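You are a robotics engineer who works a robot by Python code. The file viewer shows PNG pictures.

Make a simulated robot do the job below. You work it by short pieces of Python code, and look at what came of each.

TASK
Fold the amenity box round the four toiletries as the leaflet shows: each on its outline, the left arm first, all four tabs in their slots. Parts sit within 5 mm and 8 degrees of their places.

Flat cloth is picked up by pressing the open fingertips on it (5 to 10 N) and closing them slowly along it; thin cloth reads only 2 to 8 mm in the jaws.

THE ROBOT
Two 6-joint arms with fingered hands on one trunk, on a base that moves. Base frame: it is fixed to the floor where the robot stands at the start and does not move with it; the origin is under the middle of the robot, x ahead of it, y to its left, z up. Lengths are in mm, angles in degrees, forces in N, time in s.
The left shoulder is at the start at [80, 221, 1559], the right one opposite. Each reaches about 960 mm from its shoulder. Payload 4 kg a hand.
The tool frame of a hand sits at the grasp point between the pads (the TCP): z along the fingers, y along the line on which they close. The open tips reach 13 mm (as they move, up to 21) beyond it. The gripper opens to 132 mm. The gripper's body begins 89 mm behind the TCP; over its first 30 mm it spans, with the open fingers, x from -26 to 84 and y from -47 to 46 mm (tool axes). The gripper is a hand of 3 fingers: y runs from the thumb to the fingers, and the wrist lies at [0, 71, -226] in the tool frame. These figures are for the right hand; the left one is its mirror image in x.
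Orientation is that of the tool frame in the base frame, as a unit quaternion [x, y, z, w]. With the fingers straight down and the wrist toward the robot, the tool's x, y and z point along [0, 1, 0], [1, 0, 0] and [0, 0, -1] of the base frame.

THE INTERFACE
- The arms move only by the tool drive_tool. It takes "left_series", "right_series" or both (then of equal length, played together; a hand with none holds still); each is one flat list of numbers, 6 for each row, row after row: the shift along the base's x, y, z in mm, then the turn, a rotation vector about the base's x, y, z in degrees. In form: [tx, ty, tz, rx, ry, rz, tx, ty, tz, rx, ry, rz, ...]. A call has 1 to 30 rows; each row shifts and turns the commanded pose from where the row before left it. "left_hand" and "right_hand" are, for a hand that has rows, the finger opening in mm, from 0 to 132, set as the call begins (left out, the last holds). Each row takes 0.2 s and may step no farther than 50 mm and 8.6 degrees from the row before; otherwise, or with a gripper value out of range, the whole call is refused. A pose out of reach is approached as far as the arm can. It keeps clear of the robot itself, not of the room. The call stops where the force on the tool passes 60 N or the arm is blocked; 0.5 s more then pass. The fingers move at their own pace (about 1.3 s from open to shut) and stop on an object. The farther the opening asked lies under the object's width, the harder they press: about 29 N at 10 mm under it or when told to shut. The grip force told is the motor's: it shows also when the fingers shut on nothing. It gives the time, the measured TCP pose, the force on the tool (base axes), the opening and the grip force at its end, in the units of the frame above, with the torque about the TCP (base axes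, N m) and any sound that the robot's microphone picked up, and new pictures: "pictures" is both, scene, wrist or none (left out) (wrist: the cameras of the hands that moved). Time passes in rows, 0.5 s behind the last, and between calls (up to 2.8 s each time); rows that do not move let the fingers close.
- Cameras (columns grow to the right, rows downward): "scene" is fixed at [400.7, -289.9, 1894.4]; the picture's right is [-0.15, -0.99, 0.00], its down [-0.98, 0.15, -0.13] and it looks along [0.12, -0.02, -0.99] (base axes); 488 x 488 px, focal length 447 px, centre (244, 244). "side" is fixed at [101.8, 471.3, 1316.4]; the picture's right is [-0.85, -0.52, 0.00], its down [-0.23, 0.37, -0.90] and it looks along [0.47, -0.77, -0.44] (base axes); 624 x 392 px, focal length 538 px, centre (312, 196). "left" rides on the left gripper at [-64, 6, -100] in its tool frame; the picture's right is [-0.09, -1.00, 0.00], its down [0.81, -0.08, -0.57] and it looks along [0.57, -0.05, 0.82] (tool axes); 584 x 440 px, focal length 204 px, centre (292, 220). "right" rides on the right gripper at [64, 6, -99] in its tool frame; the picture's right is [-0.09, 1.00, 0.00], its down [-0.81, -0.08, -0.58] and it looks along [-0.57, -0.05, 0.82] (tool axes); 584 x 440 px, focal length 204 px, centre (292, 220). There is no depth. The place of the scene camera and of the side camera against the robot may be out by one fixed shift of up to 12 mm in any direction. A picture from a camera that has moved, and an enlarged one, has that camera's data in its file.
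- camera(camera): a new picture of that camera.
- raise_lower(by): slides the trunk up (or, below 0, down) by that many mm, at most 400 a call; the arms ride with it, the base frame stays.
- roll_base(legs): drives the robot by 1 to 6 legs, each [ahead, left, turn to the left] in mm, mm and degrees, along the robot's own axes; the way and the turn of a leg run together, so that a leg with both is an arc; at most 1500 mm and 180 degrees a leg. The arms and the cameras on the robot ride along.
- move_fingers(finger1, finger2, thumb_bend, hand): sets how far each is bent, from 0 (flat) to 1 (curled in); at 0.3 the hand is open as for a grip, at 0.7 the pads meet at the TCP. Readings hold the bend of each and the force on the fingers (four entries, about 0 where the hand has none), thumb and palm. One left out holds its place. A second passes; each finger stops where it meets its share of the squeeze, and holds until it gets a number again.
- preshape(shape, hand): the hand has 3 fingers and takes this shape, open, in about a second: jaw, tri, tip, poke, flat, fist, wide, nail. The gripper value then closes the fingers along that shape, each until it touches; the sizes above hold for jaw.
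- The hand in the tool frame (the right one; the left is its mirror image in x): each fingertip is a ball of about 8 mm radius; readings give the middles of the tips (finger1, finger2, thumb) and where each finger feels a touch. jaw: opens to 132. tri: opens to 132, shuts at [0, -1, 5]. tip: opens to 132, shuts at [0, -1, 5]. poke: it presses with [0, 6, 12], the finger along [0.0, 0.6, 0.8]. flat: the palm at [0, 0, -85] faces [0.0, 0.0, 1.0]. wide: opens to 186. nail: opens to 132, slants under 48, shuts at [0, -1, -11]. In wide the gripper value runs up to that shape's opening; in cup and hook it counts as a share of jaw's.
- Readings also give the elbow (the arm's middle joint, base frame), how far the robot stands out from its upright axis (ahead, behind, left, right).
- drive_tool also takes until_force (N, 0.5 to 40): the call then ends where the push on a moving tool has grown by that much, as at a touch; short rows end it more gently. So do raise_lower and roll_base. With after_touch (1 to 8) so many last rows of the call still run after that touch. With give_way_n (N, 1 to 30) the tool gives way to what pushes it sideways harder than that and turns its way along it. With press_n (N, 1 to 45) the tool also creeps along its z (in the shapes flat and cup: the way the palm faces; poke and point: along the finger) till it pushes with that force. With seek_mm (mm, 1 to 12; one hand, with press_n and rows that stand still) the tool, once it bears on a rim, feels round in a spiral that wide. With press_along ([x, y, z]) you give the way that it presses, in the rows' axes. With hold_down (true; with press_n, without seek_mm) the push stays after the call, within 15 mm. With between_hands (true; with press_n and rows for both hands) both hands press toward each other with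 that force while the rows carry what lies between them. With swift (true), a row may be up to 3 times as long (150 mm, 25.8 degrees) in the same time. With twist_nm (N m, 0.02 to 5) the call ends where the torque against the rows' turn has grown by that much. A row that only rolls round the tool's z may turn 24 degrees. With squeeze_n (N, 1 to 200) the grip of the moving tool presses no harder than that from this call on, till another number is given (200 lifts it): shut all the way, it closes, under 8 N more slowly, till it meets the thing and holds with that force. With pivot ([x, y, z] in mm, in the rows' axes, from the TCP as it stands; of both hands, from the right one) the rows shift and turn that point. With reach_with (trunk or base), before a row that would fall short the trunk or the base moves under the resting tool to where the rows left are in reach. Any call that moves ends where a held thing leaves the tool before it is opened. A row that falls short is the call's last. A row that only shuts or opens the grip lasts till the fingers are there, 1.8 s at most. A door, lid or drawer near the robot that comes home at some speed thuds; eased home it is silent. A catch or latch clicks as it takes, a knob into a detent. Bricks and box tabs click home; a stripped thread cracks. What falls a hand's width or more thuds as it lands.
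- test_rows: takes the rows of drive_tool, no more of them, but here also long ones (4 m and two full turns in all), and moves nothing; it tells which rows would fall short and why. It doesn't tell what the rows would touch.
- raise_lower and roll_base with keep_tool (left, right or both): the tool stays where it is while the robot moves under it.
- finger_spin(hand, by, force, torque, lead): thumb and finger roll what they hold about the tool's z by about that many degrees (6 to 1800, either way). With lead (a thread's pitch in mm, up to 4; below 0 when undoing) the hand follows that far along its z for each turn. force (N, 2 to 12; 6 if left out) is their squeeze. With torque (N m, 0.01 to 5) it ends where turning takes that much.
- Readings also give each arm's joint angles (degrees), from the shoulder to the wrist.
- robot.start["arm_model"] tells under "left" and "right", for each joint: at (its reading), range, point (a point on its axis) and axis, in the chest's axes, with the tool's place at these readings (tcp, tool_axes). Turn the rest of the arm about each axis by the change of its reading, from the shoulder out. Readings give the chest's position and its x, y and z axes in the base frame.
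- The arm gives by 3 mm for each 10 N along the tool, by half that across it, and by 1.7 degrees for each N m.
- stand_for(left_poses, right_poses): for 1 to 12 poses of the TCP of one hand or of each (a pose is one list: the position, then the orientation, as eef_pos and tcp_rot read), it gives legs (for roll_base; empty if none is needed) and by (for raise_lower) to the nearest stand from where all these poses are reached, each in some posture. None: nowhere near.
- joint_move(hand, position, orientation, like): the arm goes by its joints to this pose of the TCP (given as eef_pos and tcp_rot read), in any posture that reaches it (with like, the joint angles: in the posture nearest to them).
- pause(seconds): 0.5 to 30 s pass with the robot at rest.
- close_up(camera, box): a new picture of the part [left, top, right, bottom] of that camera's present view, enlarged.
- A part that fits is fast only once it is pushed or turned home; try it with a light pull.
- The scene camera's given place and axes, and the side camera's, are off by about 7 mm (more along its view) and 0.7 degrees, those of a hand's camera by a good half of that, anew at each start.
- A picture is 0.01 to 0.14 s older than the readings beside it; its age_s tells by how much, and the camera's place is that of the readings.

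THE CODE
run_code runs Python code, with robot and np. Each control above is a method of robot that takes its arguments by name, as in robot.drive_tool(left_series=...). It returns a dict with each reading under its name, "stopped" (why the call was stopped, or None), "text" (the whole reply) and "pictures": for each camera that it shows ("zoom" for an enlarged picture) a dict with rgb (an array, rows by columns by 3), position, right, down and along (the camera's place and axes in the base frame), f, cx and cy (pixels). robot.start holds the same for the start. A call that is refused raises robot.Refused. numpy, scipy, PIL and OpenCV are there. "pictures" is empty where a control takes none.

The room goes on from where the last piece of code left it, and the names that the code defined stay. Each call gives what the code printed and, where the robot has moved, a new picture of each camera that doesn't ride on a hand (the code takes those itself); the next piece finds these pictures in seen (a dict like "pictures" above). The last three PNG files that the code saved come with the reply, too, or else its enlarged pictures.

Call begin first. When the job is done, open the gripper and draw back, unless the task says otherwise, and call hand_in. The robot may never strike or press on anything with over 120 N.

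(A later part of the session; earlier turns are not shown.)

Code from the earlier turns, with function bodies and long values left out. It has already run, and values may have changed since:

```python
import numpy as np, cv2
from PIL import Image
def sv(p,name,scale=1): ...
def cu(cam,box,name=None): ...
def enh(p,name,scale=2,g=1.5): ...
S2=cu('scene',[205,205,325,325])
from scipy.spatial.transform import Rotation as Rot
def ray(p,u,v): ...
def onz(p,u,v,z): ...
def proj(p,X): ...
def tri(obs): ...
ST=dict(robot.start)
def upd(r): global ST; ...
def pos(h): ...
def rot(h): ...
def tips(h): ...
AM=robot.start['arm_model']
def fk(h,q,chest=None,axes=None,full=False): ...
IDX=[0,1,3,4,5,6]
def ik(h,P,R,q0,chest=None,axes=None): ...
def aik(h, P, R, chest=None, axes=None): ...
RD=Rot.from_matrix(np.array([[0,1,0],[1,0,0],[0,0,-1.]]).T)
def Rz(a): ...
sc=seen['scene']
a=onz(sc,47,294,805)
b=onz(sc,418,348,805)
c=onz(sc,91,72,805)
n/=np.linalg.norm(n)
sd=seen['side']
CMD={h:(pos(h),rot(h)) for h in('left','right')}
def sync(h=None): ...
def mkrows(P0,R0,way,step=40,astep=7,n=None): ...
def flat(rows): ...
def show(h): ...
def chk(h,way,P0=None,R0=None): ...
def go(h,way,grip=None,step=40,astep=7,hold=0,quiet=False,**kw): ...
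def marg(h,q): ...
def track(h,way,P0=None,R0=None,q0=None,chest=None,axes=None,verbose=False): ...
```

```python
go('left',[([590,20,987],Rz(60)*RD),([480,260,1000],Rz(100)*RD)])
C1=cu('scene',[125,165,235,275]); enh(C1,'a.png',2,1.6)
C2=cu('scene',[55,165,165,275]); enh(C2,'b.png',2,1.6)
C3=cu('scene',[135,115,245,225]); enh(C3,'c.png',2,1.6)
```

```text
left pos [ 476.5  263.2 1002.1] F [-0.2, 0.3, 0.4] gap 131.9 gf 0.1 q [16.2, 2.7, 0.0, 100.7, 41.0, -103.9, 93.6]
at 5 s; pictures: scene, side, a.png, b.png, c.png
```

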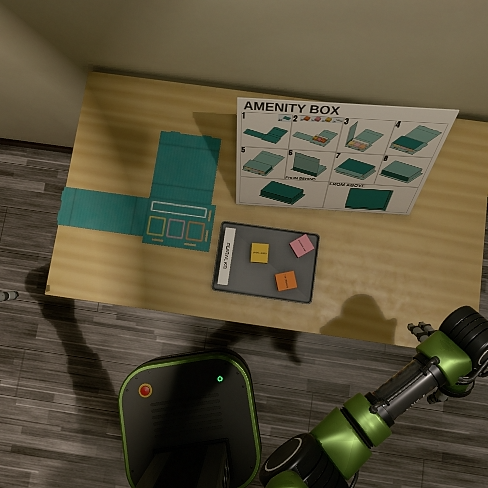

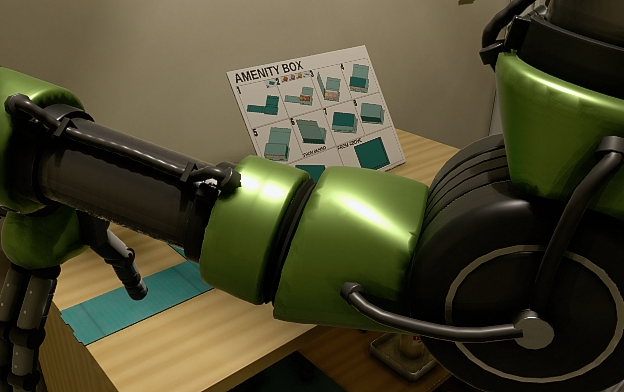

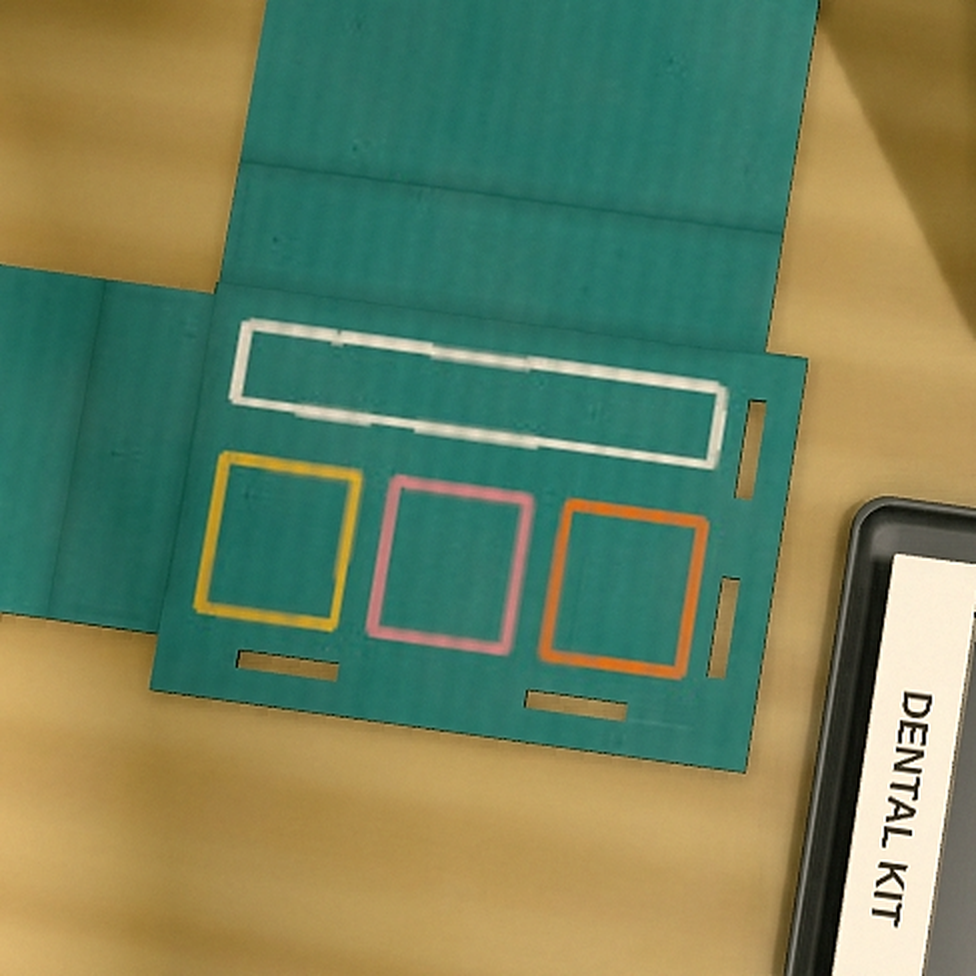

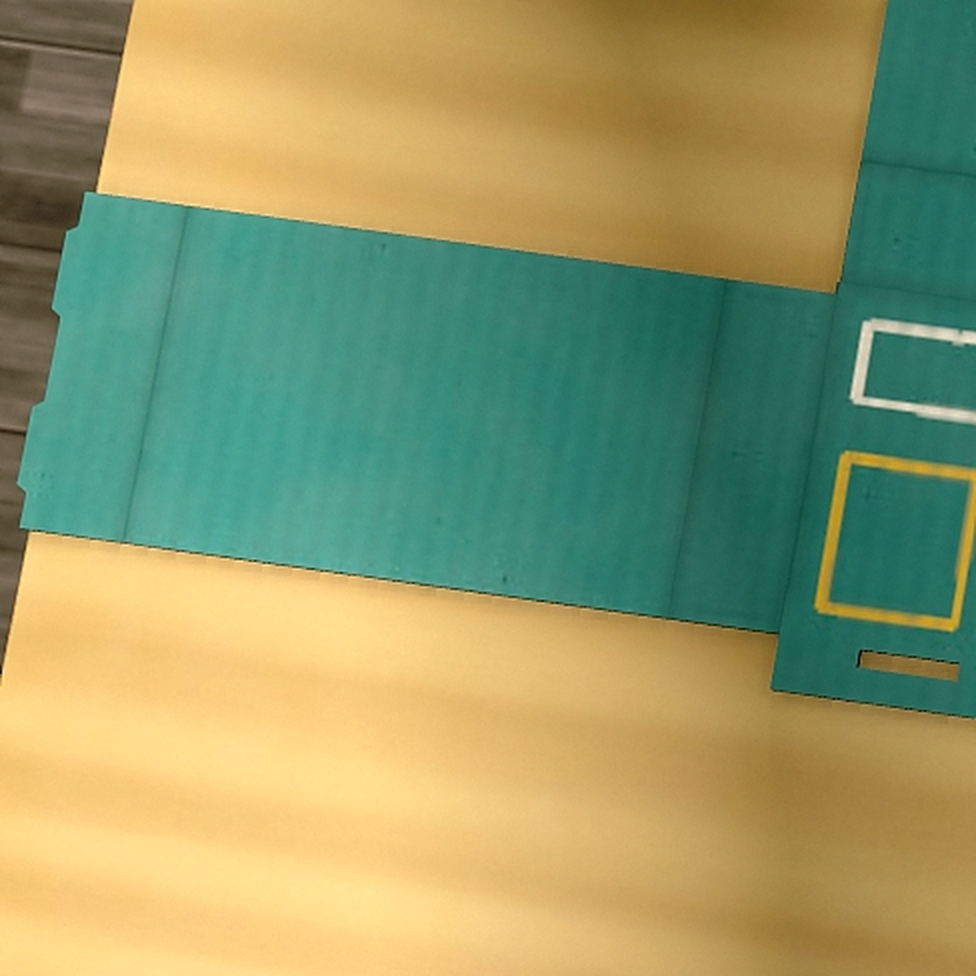

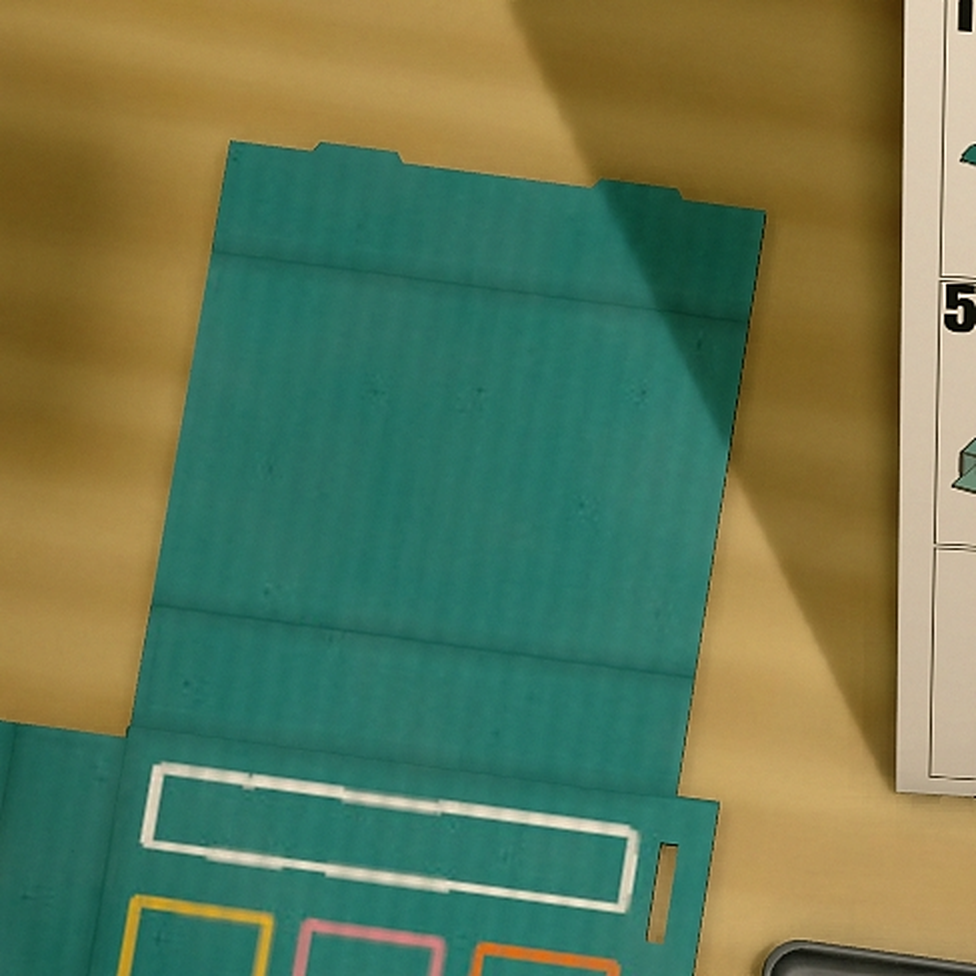

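```python
ZT=807
def P_(p,u,v,z=None): return onz(p,u/2,v/2,ZT if z is None else z)
NL=P_(C1,150,689);NR=P_(C1,746,772);FR=P_(C1,808,358)
ex=(NR-NL)/np.linalg.norm(NR-NL); ey=np.cross([0,0,1],ex); print(NL,NR,FR,np.degrees(np.arctan2(ey[1],ey[0])))
def b_(P): return np.array([(P-NL)@ex,(P-NL)@ey])
F={'NR':(C1,746,772),'FR':(C1,808,358),'FL':(C1,217,283),'larm far root':(C1,215,294),'larm near root':(C1,158,633),'farm R root':(C1,767,352),
'slotR1 a':(C1,750,400),'slotR1 b':(C1,768,402),'slotR1 c':(C1,753,499),'slotR1 d':(C1,736,497),
'slotR2 a':(C1,723,577),'slotR2 b':(C1,740,579),'slotR2 c':(C1,725,679),'slotR2 d':(C1,708,677),
'slotN1 a':(C1,239,649),'slotN1 b':(C1,339,663),'slotN1 c':(C1,337,681),'slotN1 d':(C1,236,667),
'slotN2 a':(C1,527,689),'slotN2 b':(C1,628,703),'slotN2 c':(C1,626,721),'slotN2 d':(C1,525,707),
'y1':(C1,222,451),'y2':(C1,363,470),'y3':(C1,336,632),'y4':(C1,193,612),
'p1':(C1,393,475),'p2':(C1,535,494),'p3':(C1,510,656),'p4':(C1,366,636),
'o1':(C1,566,499),'o2':(C1,709,518),'o3':(C1,685,680),'o4':(C1,540,660),
'w1':(C1,243,318),'w2':(C1,728,381),'w3':(C1,716,469),'w4':(C1,229,404),
'Lc2 far':(C2,726,280),'Lc2 near':(C2,668,618),'Lc3 far':(C2,188,207),'Lc3 near':(C2,124,543),'Lend far':(C2,87,192),'Lend near':(C2,20,528),'Ltab1a':(C2,67,231),'Ltab1b':(C2,52,308),'Ltab2a':(C2,33,407),'Ltab2b':(C2,17,485),
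'tabl edge1':(C2,99,190),'tabl edge2':(C2,29,533),
'Fc2 L':(C3,151,603),'Fc2 R':(C3,695,677),'Fc3 L':(C3,212,252),'Fc3 R':(C3,749,321),'Fend L':(C3,231,141),'Fend R':(C3,766,211),'Ftab1a':(C3,321,142),'Ftab1b':(C3,397,152),'Ftab2a':(C3,601,179),'Ftab2b':(C3,678,189),'Froot L':(C3,133,727),'leaflet':(C3,897,792)}
for k,v in F.items(): print(k,b_(P_(*v)))
r=upd(robot.roll_base(legs=[[0,0,-16.5],[100,0,0]])); print(r['text']); sync()
```

```text
[578.7 -64.2 807. ] [ 530.7 -223.6  807. ] [ 643.1 -257.5  807. ] -16.779993109245297
NR [166.6   0. ]
FR [166.5 117.4]
FL [ -0.6 115.7]
larm far root [ -0.6 112.5]
larm near root [-0.4 15.7]
farm R root [154.9 117.5]
slotR1 a [152.2 103.4]
slotR1 b [157.2 103.5]
slotR1 c [157.2  75.8]
slotR1 d [152.4  75.7]
slotR2 a [152.2  52.9]
slotR2 b [156.9  53. ]
slotR2 c [157.   24.8]
slotR2 d [152.2  24.7]
slotN1 a [22.5 14.4]
slotN1 b [50.6 14.4]
slotN1 c [50.8  9.4]
slotN1 d [22.5  9.3]
slotN2 a [103.2  14.4]
slotN2 b [131.4  14.4]
slotN2 c [131.6   9.4]
slotN2 d [103.4   9.4]
y1 [ 8.7 68.7]
y2 [48.5 68.8]
y3 [48.3 22.8]
y4 [ 8.2 22.9]
p1 [56.9 68.6]
p2 [96.9 68.8]
p3 [97.1 22.9]
p4 [56.8 22.9]
o1 [105.7  68.6]
o2 [145.8  68.8]
o3 [146.1  23. ]
o4 [105.5  22.9]
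w1 [  8.3 106.8]
w2 [145.3 107.9]
w3 [145.7  82.7]
w4 [ 8.4 82.1]
Lc2 far [-31.8 112.2]
Lc2 near [-31.6  15.6]
Lc3 far [-184.9  111.9]
Lc3 near [-184.8   15.4]
Lend far [-213.8  112.2]
Lend near [-214.2   15.6]
Ltab1a [-217.2  100.4]
Ltab1b [-217.2   78.2]
Ltab2a [-217.1   49.7]
Ltab2b [-217.3   27.4]
tabl edge1 [-210.6  113.2]
tabl edge2 [-211.5   14.5]
Fc2 L [ -0.1 151.6]
Fc2 R [154.5 151.7]
Fc3 L [  0.3 255. ]
Fc3 R [154.5 256.1]
Fend L [  0.3 288.2]
Fend R [154.5 288.8]
Ftab1a [ 25.8 291.5]
Ftab1b [ 47.7 291.6]
Ftab2a [106.6 291.7]
Ftab2b [128.8 291.8]
Froot L [  0.7 115.7]
leaflet [215.2 127. ]
clock: 7.6
left_eef_pos: [626.7, 84.6, 1003.1]
left_tcp_rot: [0.061, 0.998, 0.002, 0.004]
left_force: [-0.4, 0.1, -0.6]
left_ft_torque: [0.0, -0.01, 0.0]
left_finger_gap: 131.9
left_grasp_force: 0.2
left_shape: jaw
left_bend: [0.3, 0.3, 0.3]
left_finger forces: [0.0, 0.0, 0.0, 0.0, 0.0, 0.0]
left_fingertips: [[-11.8, 73.4, 4.6], [11.8, 73.8, 4.8], [-0.2, -75.2, 3.5]]
left_joint angles: [16.2, 2.7, 0.0, 100.7, 41.0, -103.9, 93.6]
left_elbow: [294.8, 159.1, 1185.4]
right_eef_pos: [133.9, -687.4, 941.0]
right_tcp_rot: [0.803, 0.596, 0.002, 0.0]
right_force: [-0.6, 0.3, 0.4]
right_ft_torque: [0.01, 0.01, 0.0]
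right_finger_gap: 132.0
right_grasp_force: 0.0
right_shape: jaw
right_bend: [0.3, 0.3, 0.3]
right_finger forces: [0.1, 0.1, 0.2, 0.0, 0.0, 0.0]
right_fingertips: [[11.8, 74.5, 5.0], [-12.4, 74.2, 4.5], [-0.4, -74.7, 3.4]]
right_joint angles: [61.6, 11.3, 0.0, 80.0, -36.7, -108.9, -68.3]
right_elbow: [130.8, -373.9, 1199.2]
trunk travel left (down, up): [-811.0, 29.0]
robot x, y, heading: [97.3, -28.9, -16.6]
stands out: [563.0, 290.0, 390.0, 671.0]
chest position: [96.6, -30.1, 1559.1]
chest axes: [[0.9576, -0.288, -0.0003], [0.288, 0.9576, 0.0007], [0.0001, -0.0008, 1.0]]
at 8 s; pictures: scene, side
```

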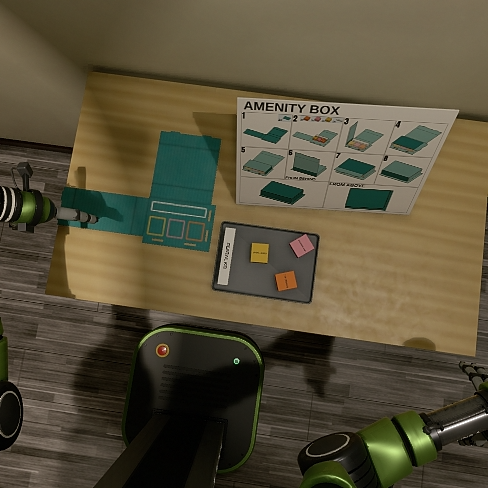

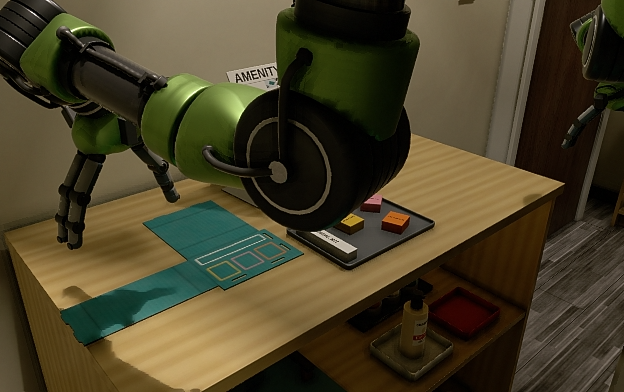

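```python
O=NL.copy(); O[2]=0; TH=-16.78
def RB(): return Rz(TH-90)   # box axes -> world
def W(x,y,z): return O+RB().apply([x,y,z])
def B(P): return RB().inv().apply(np.array(P,float)-O)
def Ry_(yaw): return Rz(yaw+TH)*RD
items={'yellow':[(383,308),(519,318),(508,471),(371,460)],'pink':[(689,314),(821,236),(890,352),(757,429)],'orange':[(571,567),(721,535),(750,670),(599,700)],'white':[(169,183),(250,192),(183,653),(102,642)]}
for k,v in items.items():
    Q=np.array([B(P_(S2,*u,827)) for u in v]); e=np.roll(Q,-1,0)-Q
    print(k,Q.mean(0),np.linalg.norm(e,axis=1),np.degrees(np.arctan2(e[:,1],e[:,0])))
print('tray',[B(P_(S2,*u,816)) for u in [(130,160),(57,660),(160,131),(910,230),(933,262),(868,785),(845,804),(80,697)]])
ch=np.array(ST['chest position']); print(B(ch))
for cz in (1559,1500,1450,1400):
  print('chest',cz, ' '*18+''.join(' %4d'%y for y in range(0,360,20)))
  for h,P in (('right',[125,46,820]),('right',[28,46,820]),('right',[290,10,820]),('right',[390,50,820]),('right',[360,-50,820]),('right',[205,10,820]),('left',[28,46,820]),('left',[125,46,820])):
    s=''
    for yaw in range(0,360,20):
        o=aik(h,W(*P),Ry_(yaw),chest=[ch[0],ch[1],cz])
        s+=' %4s'%('-' if not o else int(max(x[1] for x in o)))
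    print('%-28s'%(h+str(P)),s)
```

```text
yellow [289.1  12.9 827. ] [40.3 45.5 40.4 45.3] [   3.7  -86.5 -176.6   93.4]
pink [387.6  43.6 827. ] [45.8 39.9 45.8 39.4] [  38.6  -52.3 -142.1  127.8]
orange [360.5 -45.1 827. ] [45.1 40.3 45.1 39.6] [  20.   -70.7 -160.9  109.4]
white [211.6  -5.9 827. ] [ 24.2 137.8  23.9 137.3] [   1.5  -90.1 -179.7   90. ]
tray [array([186.2,  69.6, 816. ]), array([186.6, -81.5, 816. ]), array([193.9,  79.6, 816. ]), array([420.9,  80.9, 816. ]), array([428.9,  72.3, 816. ]), array([428.2, -84.7, 816. ]), array([422.1, -91.1, 816. ]), array([194.9, -91.3, 816. ])]
[ 106.6 -471.5 1559.1]
chest 1559                       0   20   40   60   80  100  120  140  160  180  200  220  240  260  280  300  320  340
right[125, 46, 820]              -    -    -    -    -    -   34   44   51   39    1   24   53   48   39   25    -    -
right[28, 46, 820]               -    -    -    -    -    -    -    -   27   38   23    6   40   32    -    -    -    -
right[290, 10, 820]             11   12   14   19   26   36   48   62   38    2   22   53   55   42   31   22   16   13
right[390, 50, 820]              -    -   22   29   36   47   58   48   15    9   44   59   48   38   29   25    -    -
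right[360, -50, 820]             5    7   12   19   28   40   54   52   21    5   41   58   46   33   22   14    8    5
right[205, 10, 820]             15   15   16   18   23   31   42   55   54   24    0   37   62   50   38   28   21   17
left[28, 46, 820]                -    -    -   33   42   52   57   34   -4   28   57   53   44   35   20    -    -    -
left[125, 46, 820]               -    -    -    -   33   43   49   16   11   47   44   34    -    -    -    -    -    -
chest 1500                       0   20   40   60   80  100  120  140  160  180  200  220  240  260  280  300  320  340
right[125, 46, 820]             11   12   12   12   16   23   33   44   55   31    0   18   46   49   37   27   18   13
right[28, 46, 820]               -    -    -    -    -    -   32   43   53   45   16    3   35   55   47   37   20    -
right[290, 10, 820]             -2   -1    1    8   17   28   40   53   32    0   17   45   46   33   22   12    4    0
right[390, 50, 820]              2    4    9   16   26   38   50   40   11    6   36   52   40   28   18   10    5    2
right[360, -50, 820]            -6   -3    1   10   20   32   46   45   17    2   35   51   38   25   14    4   -1   -5
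right[205, 10, 820]              0   -1    0    5   12   22   33   46   46   19   -1   30   54   41   29   18    9    3
left[28, 46, 820]                5    8   14   22   32   44   52   27   -4   22   48   47   34   24   15    9    6    5
left[125, 46, 820]               -   19   23   31   41   53   41   11    7   37   55   43   32   24   19    -    -    -
chest 1450                       0   20   40   60   80  100  120  140  160  180  200  220  240  260  280  300  320  340
right[125, 46, 820]             -1   -3   -2    0    6   15   25   37   49   26   -1   15   40   42   30   19    9    2
right[28, 46, 820]              11    -    -    -   12   16   24   35   46   39   12    1   30   50   39   28   19   13
right[290, 10, 820]            -12  -11   -6    0    9   21   33   46   27    0   14   40   40   27   15    4   -3   -9
right[390, 50, 820]             -8   -5    0    8   19   31   43   35    9    4   32   45   33   21   10    1   -4   -7
right[360, -50, 820]           -15  -12   -5    2   13   26   39   40   14    1   30   43   31   18    7   -2  -10  -14
right[205, 10, 820]             -9  -10   -8   -3    5   15   27   39   41   16   -2   26   47   35   22   11    1   -5
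left[28, 46, 820]               -5   -1    5   14   25   37   47   23   -5   18   43   40   27   16    6    0   -5   -6
left[125, 46, 820]               2    6   13   23   34   46   35    8    5   32   47   35   24   14    7    2    0    0
chest 1400                       0   20   40   60   80  100  120  140  160  180  200  220  240  260  280  300  320  340
right[125, 46, 820]            -11  -13  -12   -8   -1    8   19   30   42   23   -2   12   36   35   23   12    2   -5
right[28, 46, 820]              -2   -5   -5   -3    0    7   17   28   39   35   10    0   26   43   32   21   11    3
right[290, 10, 820]            -20  -19  -14   -6    3   14   27   39   24   -1   12   36   33   20    8   -2  -11  -17
right[390, 50, 820]            -17  -13   -7    1   12   24   36   31    7    3   28   38   26   14    3   -5  -13  -16
right[360, -50, 820]           -23  -20  -13   -3    7   20   33   33   11    0   27   35   25   12    0   -9  -17  -22
right[205, 10, 820]            -18  -19  -17  -10   -1    8   20   33   37   13   -3   22   40   28   16    4   -5  -13
left[28, 46, 820]              -14   -9   -1    7   19   31   42   20   -5   15   38   33   21    9    0   -8  -14  -16
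left[125, 46, 820]              -8   -2    6   16   27   39   31    7    3   28   40   29   17    7   -1   -7  -10  -11
at 8 s; pictures: none, as the robot has not moved
```

```python
print(B(pos('right')),B(pos('left')))
way=[(W(560,-400,941),Ry_(100)),(W(330,-80,980),Ry_(125))]
print(track('right',way),chk('right',way))
```

```text
[ 725.1 -246.   941. ] [-156.3    3.  1003.1]
((-29.4, 6, 20), array([ -10.7,  -15.7,    0. ,  114.8,  -36.2,  -82.1, -114.7])) right hand would fall short: row 1, 2 (row 1: joint 6 at its end (1 is at the shoulder); short by 26.0 mm and 11.0 degrees; another posture of the arm reaches the last pose; with reach_with the robot looks for a place from which the rows are in reach)
at 8 s; pictures: scene, side
```

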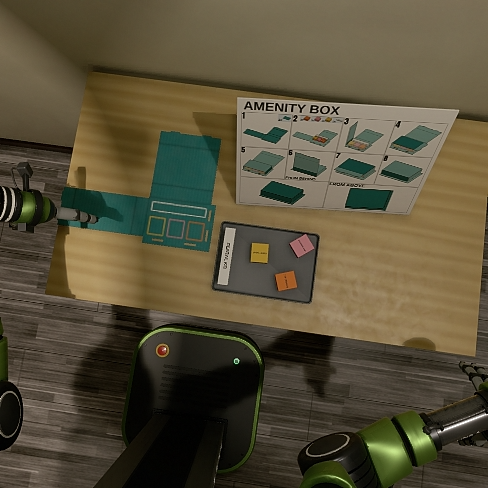

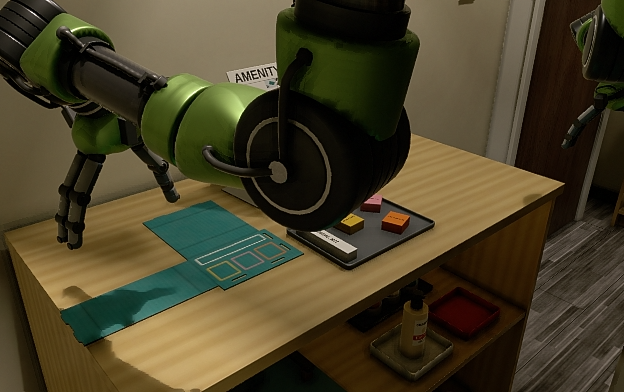

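```python
for way in ([(W(640,-150,941),Ry_(20)),(W(500,-80,950),Ry_(70)),(W(330,-60,960),Ry_(125))],):
    print(track('right',way),chk('right',way))
    if 'every' in chk('right',way): go('right',way)
r=robot.camera(camera='right'); RA=r['pictures']['right']; enh(RA,'a.png',2,1.3)
```

```text
((6.3, 5, 3), array([ -10. ,  -12.7,    0. ,  109. ,  -36.3,  -79.3, -113.5])) every row is in reach
right pos [ 427.2 -362.9  959.6] F [0.5, 0.3, 0.3] gap 132.0 gf 0.1 q [-10.5, -13.2, 0.0, 109.9, -36.5, -79.8, -113.1]
at 13 s; pictures: scene, side, a.png
```

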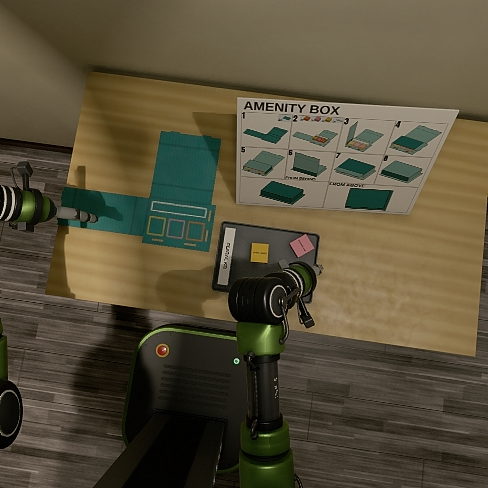

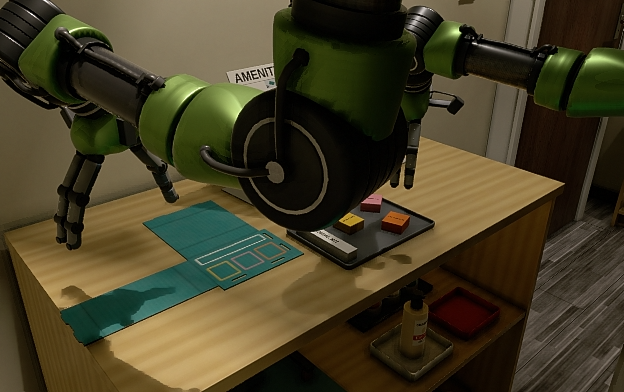

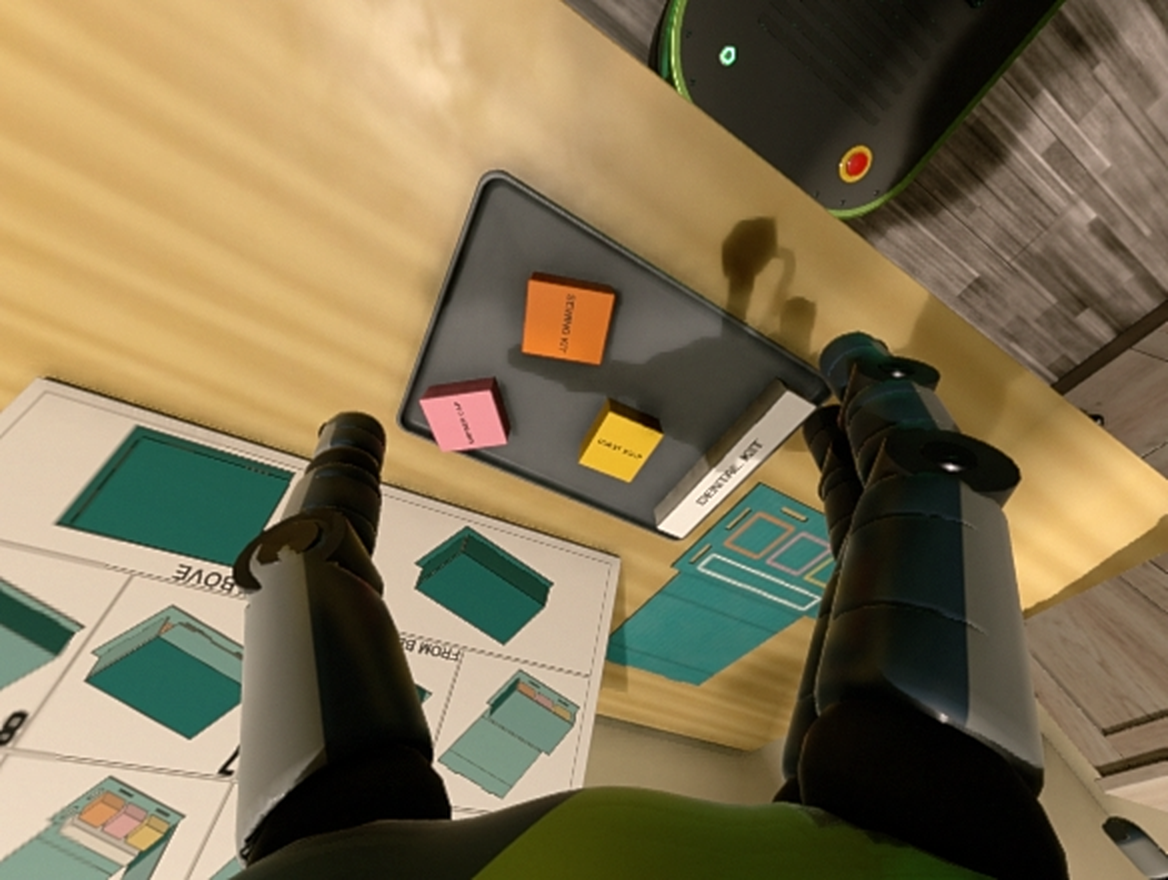

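```python
print(B(pos('right')),(rot('right')*CMD['right'][1].inv()).as_rotvec(degrees=True))
VIEWS=[]
def snap(h,box=None):
    r=robot.camera(camera=h) if box is None else robot.close_up(camera=h,box=box)
    p=dict(r['pictures'][h if box is None else 'zoom']); p['cam']=h
    if h in('left','right'): p['tp']=pos(h); p['tR']=rot(h)
    return p
VIEWS.append(snap('right'))
for P,yaw in (((250,0,930),150),((120,20,920),170),((60,60,890),150),((60,40,900),110),((150,60,900),80),((300,-10,900),90)):
    way=[(W(*P),Ry_(yaw))]
    c=chk('right',way)
    if 'every' not in c: print(c); continue
    go('right',way,quiet=True); print(P,B(pos('right')),(rot('right')*CMD['right'][1].inv()).as_rotvec(degrees=True))
    VIEWS.append(snap('right'))
def sheet(ps,name,cols=3,g=1.2):
    h=max(p['rgb'].shape[0] for p in ps);w=max(p['rgb'].shape[1] for p in ps);rows=(len(ps)+cols-1)//cols
    a=np.zeros((rows*h,cols*w,3),np.uint8)
    for i,p in enumerate(ps):
        im=np.clip(p['rgb']*float(g),0,255); a[i//cols*h:i//cols*h+im.shape[0],i%cols*w:i%cols*w+im.shape[1]]=im
    Image.fromarray(a).save(name)
sheet(VIEWS[1:],'a.png')
```

```text
[329.7 -58.9 959.6] [ 0.  -0.2 -0.2]
(250, 0, 930) [250.5  -1.8 932.3] [ 0.   0.  -0.1]
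(120, 20, 920) [118.   19.9 921.7] [ 0.2 -0.  -0.3]
(60, 60, 890) [ 59.3  58.4 891.4] [-0.3  0.  -0. ]
(60, 40, 900) [ 59.4  39.5 899.9] [-0.3 -0.  -0. ]
(150, 60, 900) [150.1  59.3 899.6] [-0.1 -0.1 -0.2]
(300, -10, 900) [299.8 -11.4 901.5] [-0.1  0.1  0.1]
at 22 s; pictures: scene, side, a.png
```

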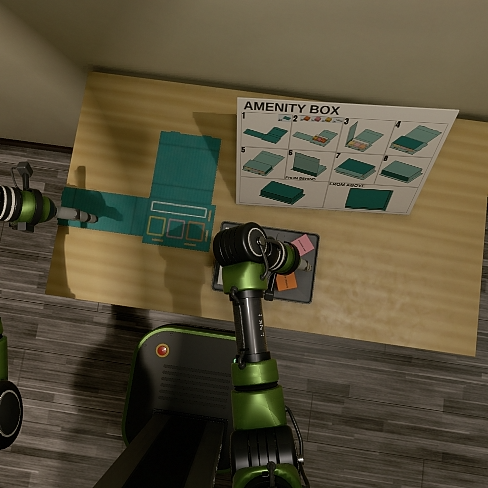

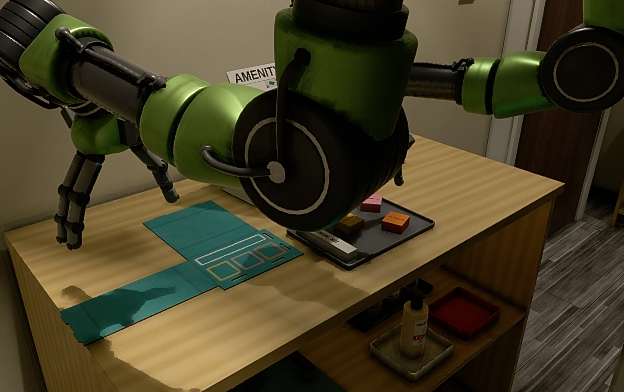

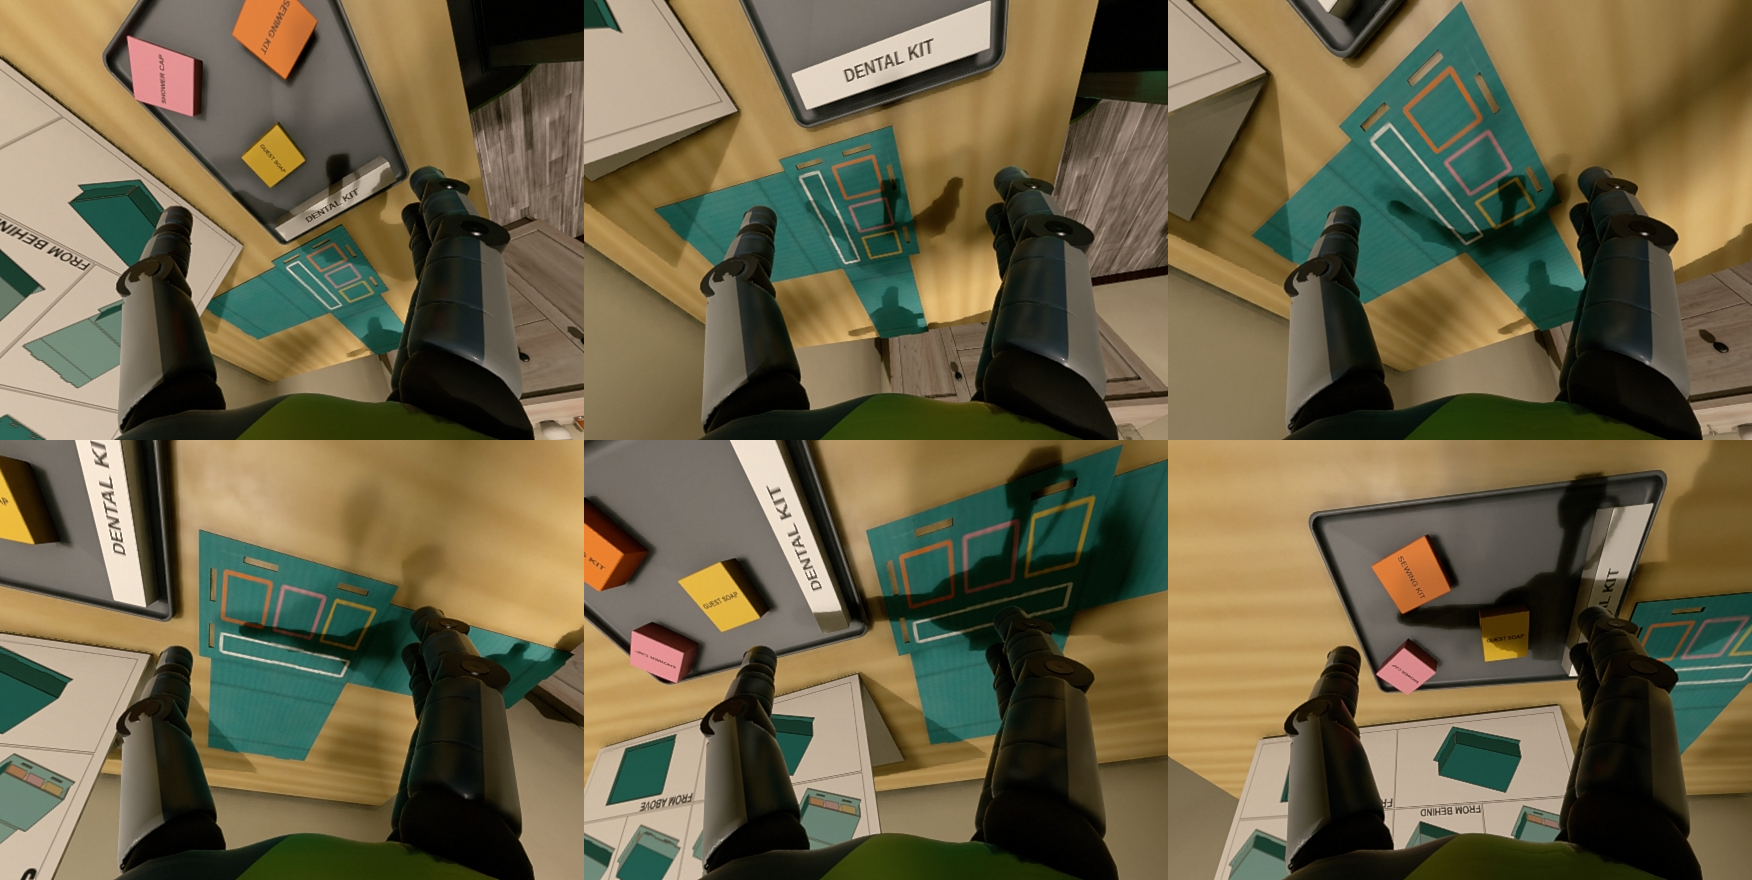

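```python
def rect(p,x0,x1,y0,y1,z,s=4):
    xs=np.arange(x0,x1,1/s); ys=np.arange(y1,y0,-1/s); X,Y=np.meshgrid(xs,ys)
    Pw=O+RB().apply(np.c_[X.ravel(),Y.ravel(),np.full(X.size,z)])
    uv=proj(p,Pw)-0.5
    dz=(Pw-p['position'])@p['along']; uv[dz<1]=-100
    return cv2.remap(p['rgb'],uv[:,0].reshape(X.shape).astype(np.float32),uv[:,1].reshape(X.shape).astype(np.float32),cv2.INTER_CUBIC)
def chroma(a):
    a=a.astype(np.float32)+3; return cv2.GaussianBlur(a[...,:3]/a.sum(-1,keepdims=True),(0,0),1.5)
def gray(a): return cv2.GaussianBlur(np.log(a.astype(np.float32).sum(-1)+10),(0,0),1.5)
FE=[('NR',166.6,0),('FR',166.5,117.4),('NL',0,0),('y1',10,67),('y2',47,67),('y3',47,24),('y4',10,24),('p2',96,67),('p3',96,24),('o2',144,67),('o3',144,24),('w1',10,105),('w4',10,84),('w2',144,106),('w3',144,84)]
FE=[(n,x,y,807,C1,chroma,9) for n,x,y in FE]+[('FendL',0.3,288.2,807,C3,chroma,9),('FendR',154.5,288.8,807,C3,chroma,9),('LendF',-213.8,112.2,807,C2,chroma,9),('LendN',-214.2,15.6,807,C2,chroma,9)]
FI=[('ty',289.1,12.9,827,S2,gray,15),('tp',387.6,43.6,827,S2,gray,15),('to',360.5,-45.1,827,S2,gray,15)]
def match(p,fe,sr=14,s=4,thr=.8):
    out=[]
    for n,x,y,z,T,fn,hw in fe:
        t=fn(rect(T,x-hw,x+hw,y-hw,y+hw,z,s)); ra=rect(p,x-hw-sr,x+hw+sr,y-hw-sr,y+hw+sr,z,s)
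        if (ra.sum(-1)==0).mean()>.3: continue
        m=cv2.matchTemplate(fn(ra),t,cv2.TM_CCOEFF_NORMED); _,mx,_,l=cv2.minMaxLoc(m)
        if mx<thr or min(l)==0 or max(l)>=m.shape[0]-1: continue
        dx=l[0]/s-sr; dy=-(l[1]/s-sr)
        out.append((n,proj(p,W(x+dx,y+dy,z)),dx,dy,mx))
    return out
OBS=[]
for i,p in enumerate(VIEWS):
    m=match(p,FE+FI); OBS.append(m); print(i,[(n,dx,dy,round(mx,2)) for n,_,dx,dy,mx in m])
```

```text
0 [('p2', 5.25, 12.25, 0.81)]
1 [('p2', 7.75, 5.75, 0.87), ('p3', 8.25, 2.5, 0.86)]
2 []
3 []
4 []
5 [('tp', -5.25, 6.75, 0.82)]
6 [('y2', 4.75, 12.5, 0.82), ('p3', 9.5, 9.75, 0.91)]
at 22 s; pictures: none, as the robot has not moved
```

```python
ims=[rect(p,-30,260,-40,160,807,2) for p in [C1]+VIEWS[1:6]]
sheet([{'rgb':i} for i in ims],'a.png')
```

```text
at 22 s; pictures: a.png
```

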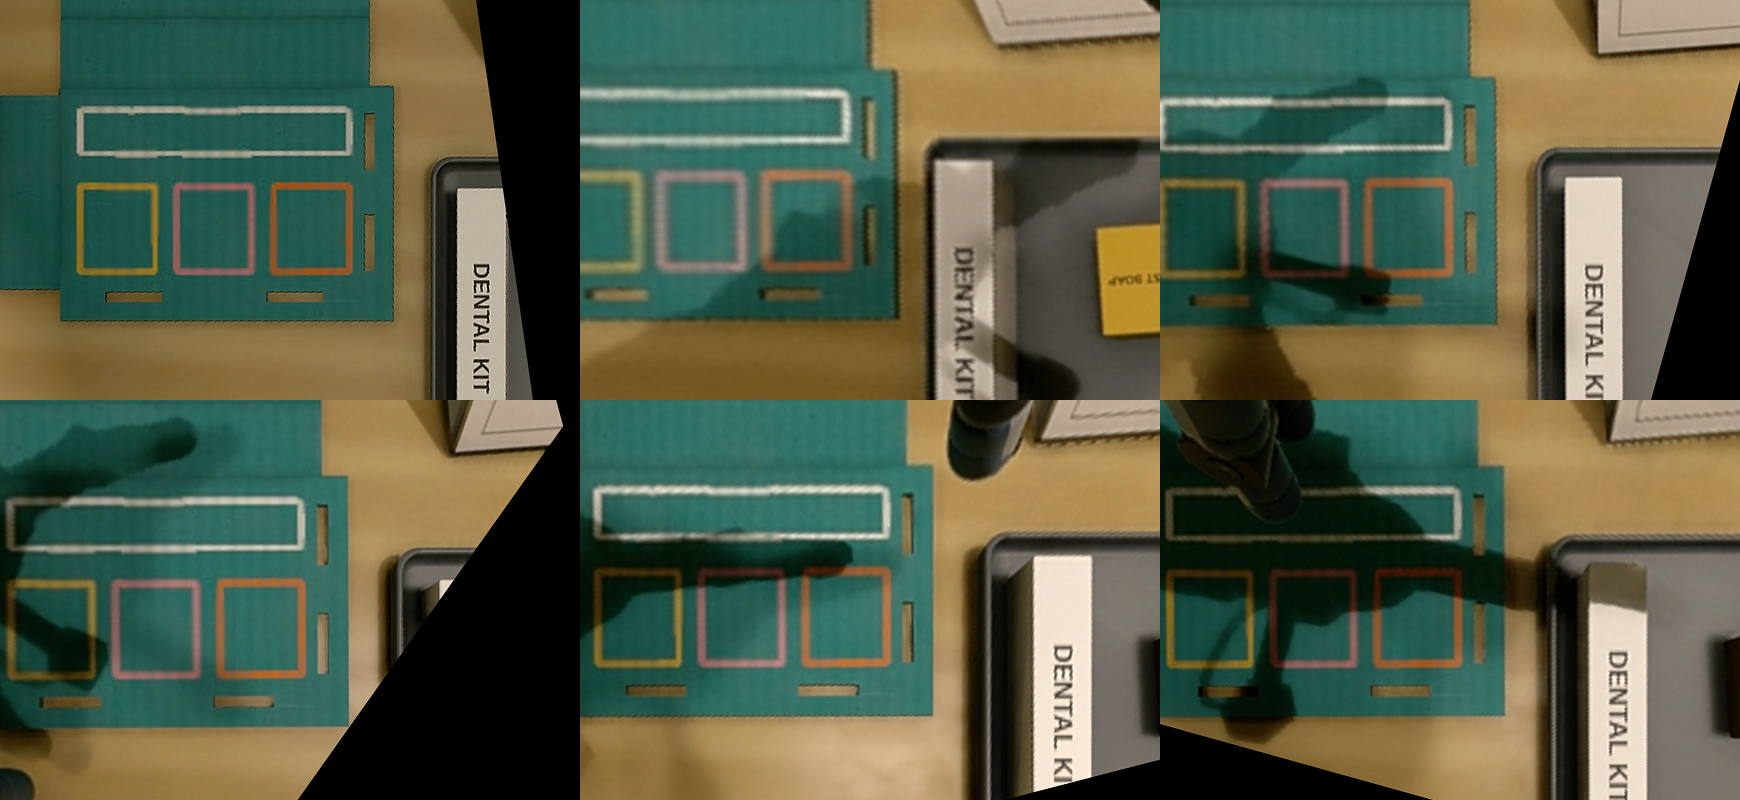

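```python
def rp(i,u,v): return proj(VIEWS[i],W(-30+u/2,160-v/2,807))
man={1:{'NR':(897-580,317),'FR':(896-580,71)},2:{'NR':(1497-1160,324),'FR':(1495-1160,77)},3:{'NR':(348,727-400),'FR':(347,476-400)},4:{'NR':(933-580,715-400),'FR':(932-580,465-400)},5:{'NR':(1504-1160,715-400),'FR':(1503-1160,466-400)}}
for n in('NR','FR'):
    X,e=tri([(VIEWS[i],*rp(i,*man[i][n])) for i in man]); print(n,B(X),e)
```

```text
NR [141.1  -0.5 823.2] [0.9, 1.3, 1.0, 0.9, 2.4]
FR [140.5 113.5 823.6] [0.8, 1.1, 0.7, 1.0, 1.8]
at 22 s; pictures: none, as the robot has not moved
```

```python
O_old=O.copy(); 
def rect(p,x0,x1,y0,y1,z,s=4,Oo=None,th=None):
    xs=np.arange(x0,x1-1e-6,1/s); ys=np.arange(y1,y0+1e-6,-1/s); X,Y=np.meshgrid(xs,ys)
    Pw=(O if Oo is None else Oo)+Rz((TH if th is None else th)-90).apply(np.c_[X.ravel(),Y.ravel(),np.full(X.size,z)])
    uv=proj(p,Pw)-0.5
    dz=(Pw-p['position'])@p['along']; uv[dz<1]=-100
    return cv2.remap(p['rgb'],uv[:,0].reshape(X.shape).astype(np.float32),uv[:,1].reshape(X.shape).astype(np.float32),cv2.INTER_CUBIC)
TH_old=TH
def Wold(x,y,z): return O_old+Rz(TH_old-90).apply([x,y,z])
def guess(x,y,z): return (141+(x-166.6)*0.983,-1+y*0.983,z+16)
def match(p,fe,sr=9,s=4,thr=.75,gs=guess):
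    out={}
    for n,x,y,z,T,fn,hw in fe:
        t=fn(rect(T,x-hw,x+hw,y-hw,y+hw,z,s,O_old,TH_old)); gx,gy,gz=gs(x,y,z)
        ra=rect(p,gx-hw-sr,gx+hw+sr,gy-hw-sr,gy+hw+sr,gz,s,O_old,TH_old)
        if (ra.sum(-1)==0).mean()>.2: continue
        m=cv2.matchTemplate(fn(ra),t,cv2.TM_CCOEFF_NORMED); _,mx,_,l=cv2.minMaxLoc(m)
        if mx<thr or min(l)==0 or max(l)>=m.shape[0]-1: continue
        dx=l[0]/s-sr; dy=-(l[1]/s-sr)
        out[n]=(proj(p,Wold(gx+dx,gy+dy,gz)),dx,dy,mx)
    return out
go('right',[(W(330,-60,930),Ry_(100))],quiet=True)
for P,yaw in (((-170,40,930),100),((-100,80,920),130),((-20,60,920),120),((-20,60,920),80),((-60,140,930),90),((-200,0,960),100)):
    way=[(W(*P),Ry_(yaw))]
    c=chk('left',way)
    if 'every' not in c: print(P,c); continue
    go('left',way,quiet=True); print(P,B(pos('left')))
    VIEWS.append(snap('left'))
sheet(VIEWS[7:],'a.png')
OBS=[]
for i,p in enumerate(VIEWS):
    m=match(p,FE+FI); OBS.append(m); print(i,[(n,v[1],v[2],round(v[3],2)) for n,v in m.items()])
```

```text
(-170, 40, 930) [-169.8   41.3  928.3]
(-100, 80, 920) [-100.1   80.1  917.1]
(-20, 60, 920) [-21.4  61.8 918.7]
(-20, 60, 920) [-20.8  61.6 918.9]
(-60, 140, 930) [-62.2 141.9 929.9]
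(-200, 0, 960) [-202.    -1.1  959.1]
0 [('NR', 0.0, 1.0, 0.98), ('FR', -1.75, 1.0, 0.94), ('p2', -3.5, 2.0, 0.79), ('p3', -2.5, 0.75, 0.79), ('o2', -2.0, 1.75, 0.82), ('o3', -1.0, 1.25, 0.81), ('w2', -2.0, 2.0, 0.77), ('w3', -1.5, 2.25, 0.77), ('FendL', -5.25, 4.0, 0.92), ('ty', 0.25, 2.0, 0.78), ('tp', 0.75, 2.75, 0.86), ('to', 1.25, 1.75, 0.82)]
1 [('NR', -0.5, -0.75, 0.98), ('FR', -1.75, -1.25, 0.97), ('NL', -2.5, -0.75, 0.95), ('y2', -4.25, -0.5, 0.79), ('y3', -3.75, -1.25, 0.77), ('y4', -4.25, -1.0, 0.8), ('p2', -3.5, -0.25, 0.84), ('p3', -2.5, -1.25, 0.82), ('o2', -1.75, -0.5, 0.88), ('o3', -1.25, -0.75, 0.88), ('w4', -4.75, -0.0, 0.76), ('w2', -2.0, -0.25, 0.85), ('w3', -1.75, -0.25, 0.86), ('FendL', -5.0, 1.75, 0.93), ('ty', 0.0, -0.25, 0.9), ('tp', 0.0, -0.0, 0.93)]
2 [('NR', 0.25, -0.5, 0.99), ('FR', -0.5, -2.0, 0.99), ('NL', 0.5, -0.75, 0.97), ('y1', -1.0, -1.25, 0.84), ('y2', -0.75, -1.25, 0.91), ('y4', -0.75, -1.5, 0.88), ('p2', -0.5, -1.0, 0.95), ('p3', -0.25, -1.75, 0.86), ('o2', -0.25, -1.0, 0.97), ('o3', 0.0, -1.0, 0.98), ('w1', -1.25, -1.25, 0.86), ('w4', -1.0, -1.5, 0.84), ('w2', -0.5, -1.25, 0.96), ('w3', -0.25, -1.25, 0.96), ('FendR', -1.75, -1.75, 0.98), ('LendN', 1.75, -0.5, 0.85)]
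3 [('FR', 0.0, -1.25, 1.0), ('NL', 1.75, -0.25, 0.94), ('y1', -0.75, -0.75, 0.82), ('y2', 0.5, -0.75, 0.97), ('y3', 0.5, -0.75, 0.88), ('y4', 0.5, -1.0, 0.94), ('p2', 0.5, -0.5, 0.99), ('p3', 0.75, -0.75, 0.99), ('o2', 0.5, -0.5, 0.99), ('o3', 0.75, -0.25, 0.99), ('w1', -0.25, -0.75, 0.86), ('w4', -0.25, -0.75, 0.78), ('w2', 0.25, -0.5, 0.98), ('w3', 0.25, -0.75, 0.98), ('FendR', -1.0, -0.75, 0.98), ('LendF', -7.0, 0.25, 0.94)]
4 [('NR', -0.5, 1.5, 1.0), ('FR', -1.0, -0.0, 0.97), ('NL', 0.5, 1.25, 0.99), ('y1', -0.25, 1.25, 0.8), ('y2', -0.25, 1.25, 0.87), ('y3', 0.0, 1.0, 0.97), ('y4', 0.0, 1.0, 0.98), ('p2', -0.25, 1.5, 0.93), ('p3', 0.0, 1.25, 0.99), ('o2', 0.0, 1.25, 0.98), ('o3', 0.0, 1.25, 0.99), ('w1', -0.5, 1.0, 0.93), ('w4', -0.25, 0.5, 0.8), ('w2', -0.25, 1.25, 0.95), ('w3', -0.5, 1.25, 0.94), ('FendL', -0.75, 1.0, 0.96), ('FendR', -1.5, 0.75, 0.96)]
5 [('NR', 0.5, 3.0, 1.0), ('FR', -0.25, 1.25, 0.99), ('y1', 0.75, 2.25, 0.89), ('y2', 0.75, 2.25, 0.91), ('y3', 1.0, 2.25, 0.87), ('y4', 1.25, 2.25, 1.0), ('p2', 0.5, 2.5, 0.97), ('p3', 0.75, 2.25, 0.99), ('o2', 0.75, 2.5, 0.91), ('o3', 0.75, 2.5, 0.99), ('w1', 0.5, 2.0, 0.86), ('w4', 0.75, 2.0, 0.88), ('w2', 0.25, 2.25, 0.95), ('w3', 0.5, 2.5, 0.81), ('FendR', -1.25, 2.0, 0.96), ('ty', 1.0, 3.0, 0.91), ('tp', 0.5, 3.75, 0.77)]
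6 [('NR', 2.75, 1.75, 0.98), ('y2', 0.75, 1.75, 0.93), ('p2', 0.5, 2.25, 0.92), ('p3', 1.0, 1.75, 0.95), ('o3', 1.25, 2.25, 0.94), ('tp', 0.5, 3.5, 0.89), ('to', 0.75, 3.5, 0.78)]
7 [('NR', 1.75, -4.5, 0.97), ('NL', -5.75, -2.5, 0.86), ('y1', 1.0, -3.25, 0.97), ('y2', 1.5, -3.5, 0.97), ('y3', 1.5, -4.25, 0.91), ('p2', 1.75, -3.5, 0.94), ('p3', 1.75, -4.75, 0.92), ('o2', 2.5, -4.0, 0.93), ('o3', 2.25, -4.75, 0.88), ('w1', 1.25, -2.5, 0.99), ('w4', 1.25, -3.0, 0.98), ('w3', 2.25, -3.75, 0.9), ('LendF', -4.75, -1.0, 0.92), ('LendN', -4.75, -3.0, 0.92)]
8 [('NR', 3.0, -6.5, 0.96), ('NL', 1.0, -6.0, 0.96), ('y1', 1.5, -5.25, 0.94), ('y2', 2.0, -5.5, 0.95), ('y3', 2.0, -6.25, 0.87), ('y4', 1.5, -6.25, 0.94), ('p2', 2.5, -5.75, 0.93), ('p3', 2.75, -6.75, 0.91), ('o2', 3.25, -6.25, 0.88), ('o3', 3.25, -7.0, 0.83), ('w1', 1.5, -4.75, 0.98), ('w4', 1.5, -5.0, 0.97), ('LendN', -5.0, -5.75, 0.93)]
9 [('NR', 3.25, -6.25, 0.98), ('FR', 3.25, -4.5, 0.99), ('NL', 0.0, -5.75, 0.99), ('y1', 0.75, -4.5, 0.98), ('y2', 1.75, -4.75, 0.98), ('y3', 1.5, -5.75, 0.94), ('y4', 0.5, -5.75, 0.97), ('p2', 2.75, -5.0, 0.97), ('p3', 2.5, -6.25, 0.96), ('o2', 3.75, -5.25, 0.93), ('o3', 3.5, -6.25, 0.92), ('w1', 1.0, -3.5, 0.82), ('w4', 1.0, -4.25, 0.98), ('w2', 3.5, -4.0, 0.75), ('tp', 7.5, -7.0, 0.76)]
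10 [('NR', -2.0, -4.25, 0.99), ('FR', -1.25, -3.0, 1.0), ('NL', -4.25, -3.75, 0.99), ('y1', -3.75, -3.25, 0.85), ('y2', -2.75, -3.0, 0.97), ('y3', -3.25, -3.75, 0.95), ('y4', -4.0, -3.75, 0.97), ('p2', -2.25, -3.25, 0.99), ('p3', -2.25, -4.25, 0.98), ('o2', -1.5, -3.75, 0.99), ('o3', -1.75, -4.25, 0.97), ('w1', -3.5, -2.25, 0.99), ('w4', -3.5, -2.5, 0.99), ('w2', -1.25, -3.0, 0.98), ('w3', -1.5, -3.5, 0.98)]
11 [('FR', -0.75, -2.25, 0.98), ('NL', -2.25, -3.0, 0.97), ('y1', -2.0, -3.0, 0.93), ('y2', -1.5, -3.0, 0.95), ('y3', -1.5, -3.25, 0.87), ('y4', -2.0, -3.75, 0.92), ('p3', -1.25, -3.75, 0.93), ('w1', -1.75, -2.5, 0.98), ('w4', -1.75, -2.75, 0.96), ('w2', -0.75, -2.5, 0.95), ('LendF', -8.5, -1.5, 0.94), ('ty', 0.5, -4.25, 0.78)]
12 [('NR', -1.75, -4.0, 0.98), ('NL', -2.75, -3.5, 0.95), ('y1', -1.75, -3.25, 0.97), ('y2', -1.5, -3.5, 0.95), ('y3', -1.5, -4.0, 0.89), ('y4', -1.75, -3.75, 0.96), ('p2', -1.5, -3.5, 0.93), ('p3', -1.5, -4.25, 0.91), ('o2', -1.25, -4.0, 0.93), ('o3', -1.25, -4.5, 0.9), ('w1', -1.5, -2.75, 0.98), ('w4', -1.5, -3.0, 0.98), ('LendN', -6.75, -2.5, 0.81)]
at 32 s; pictures: scene, side, a.png
```

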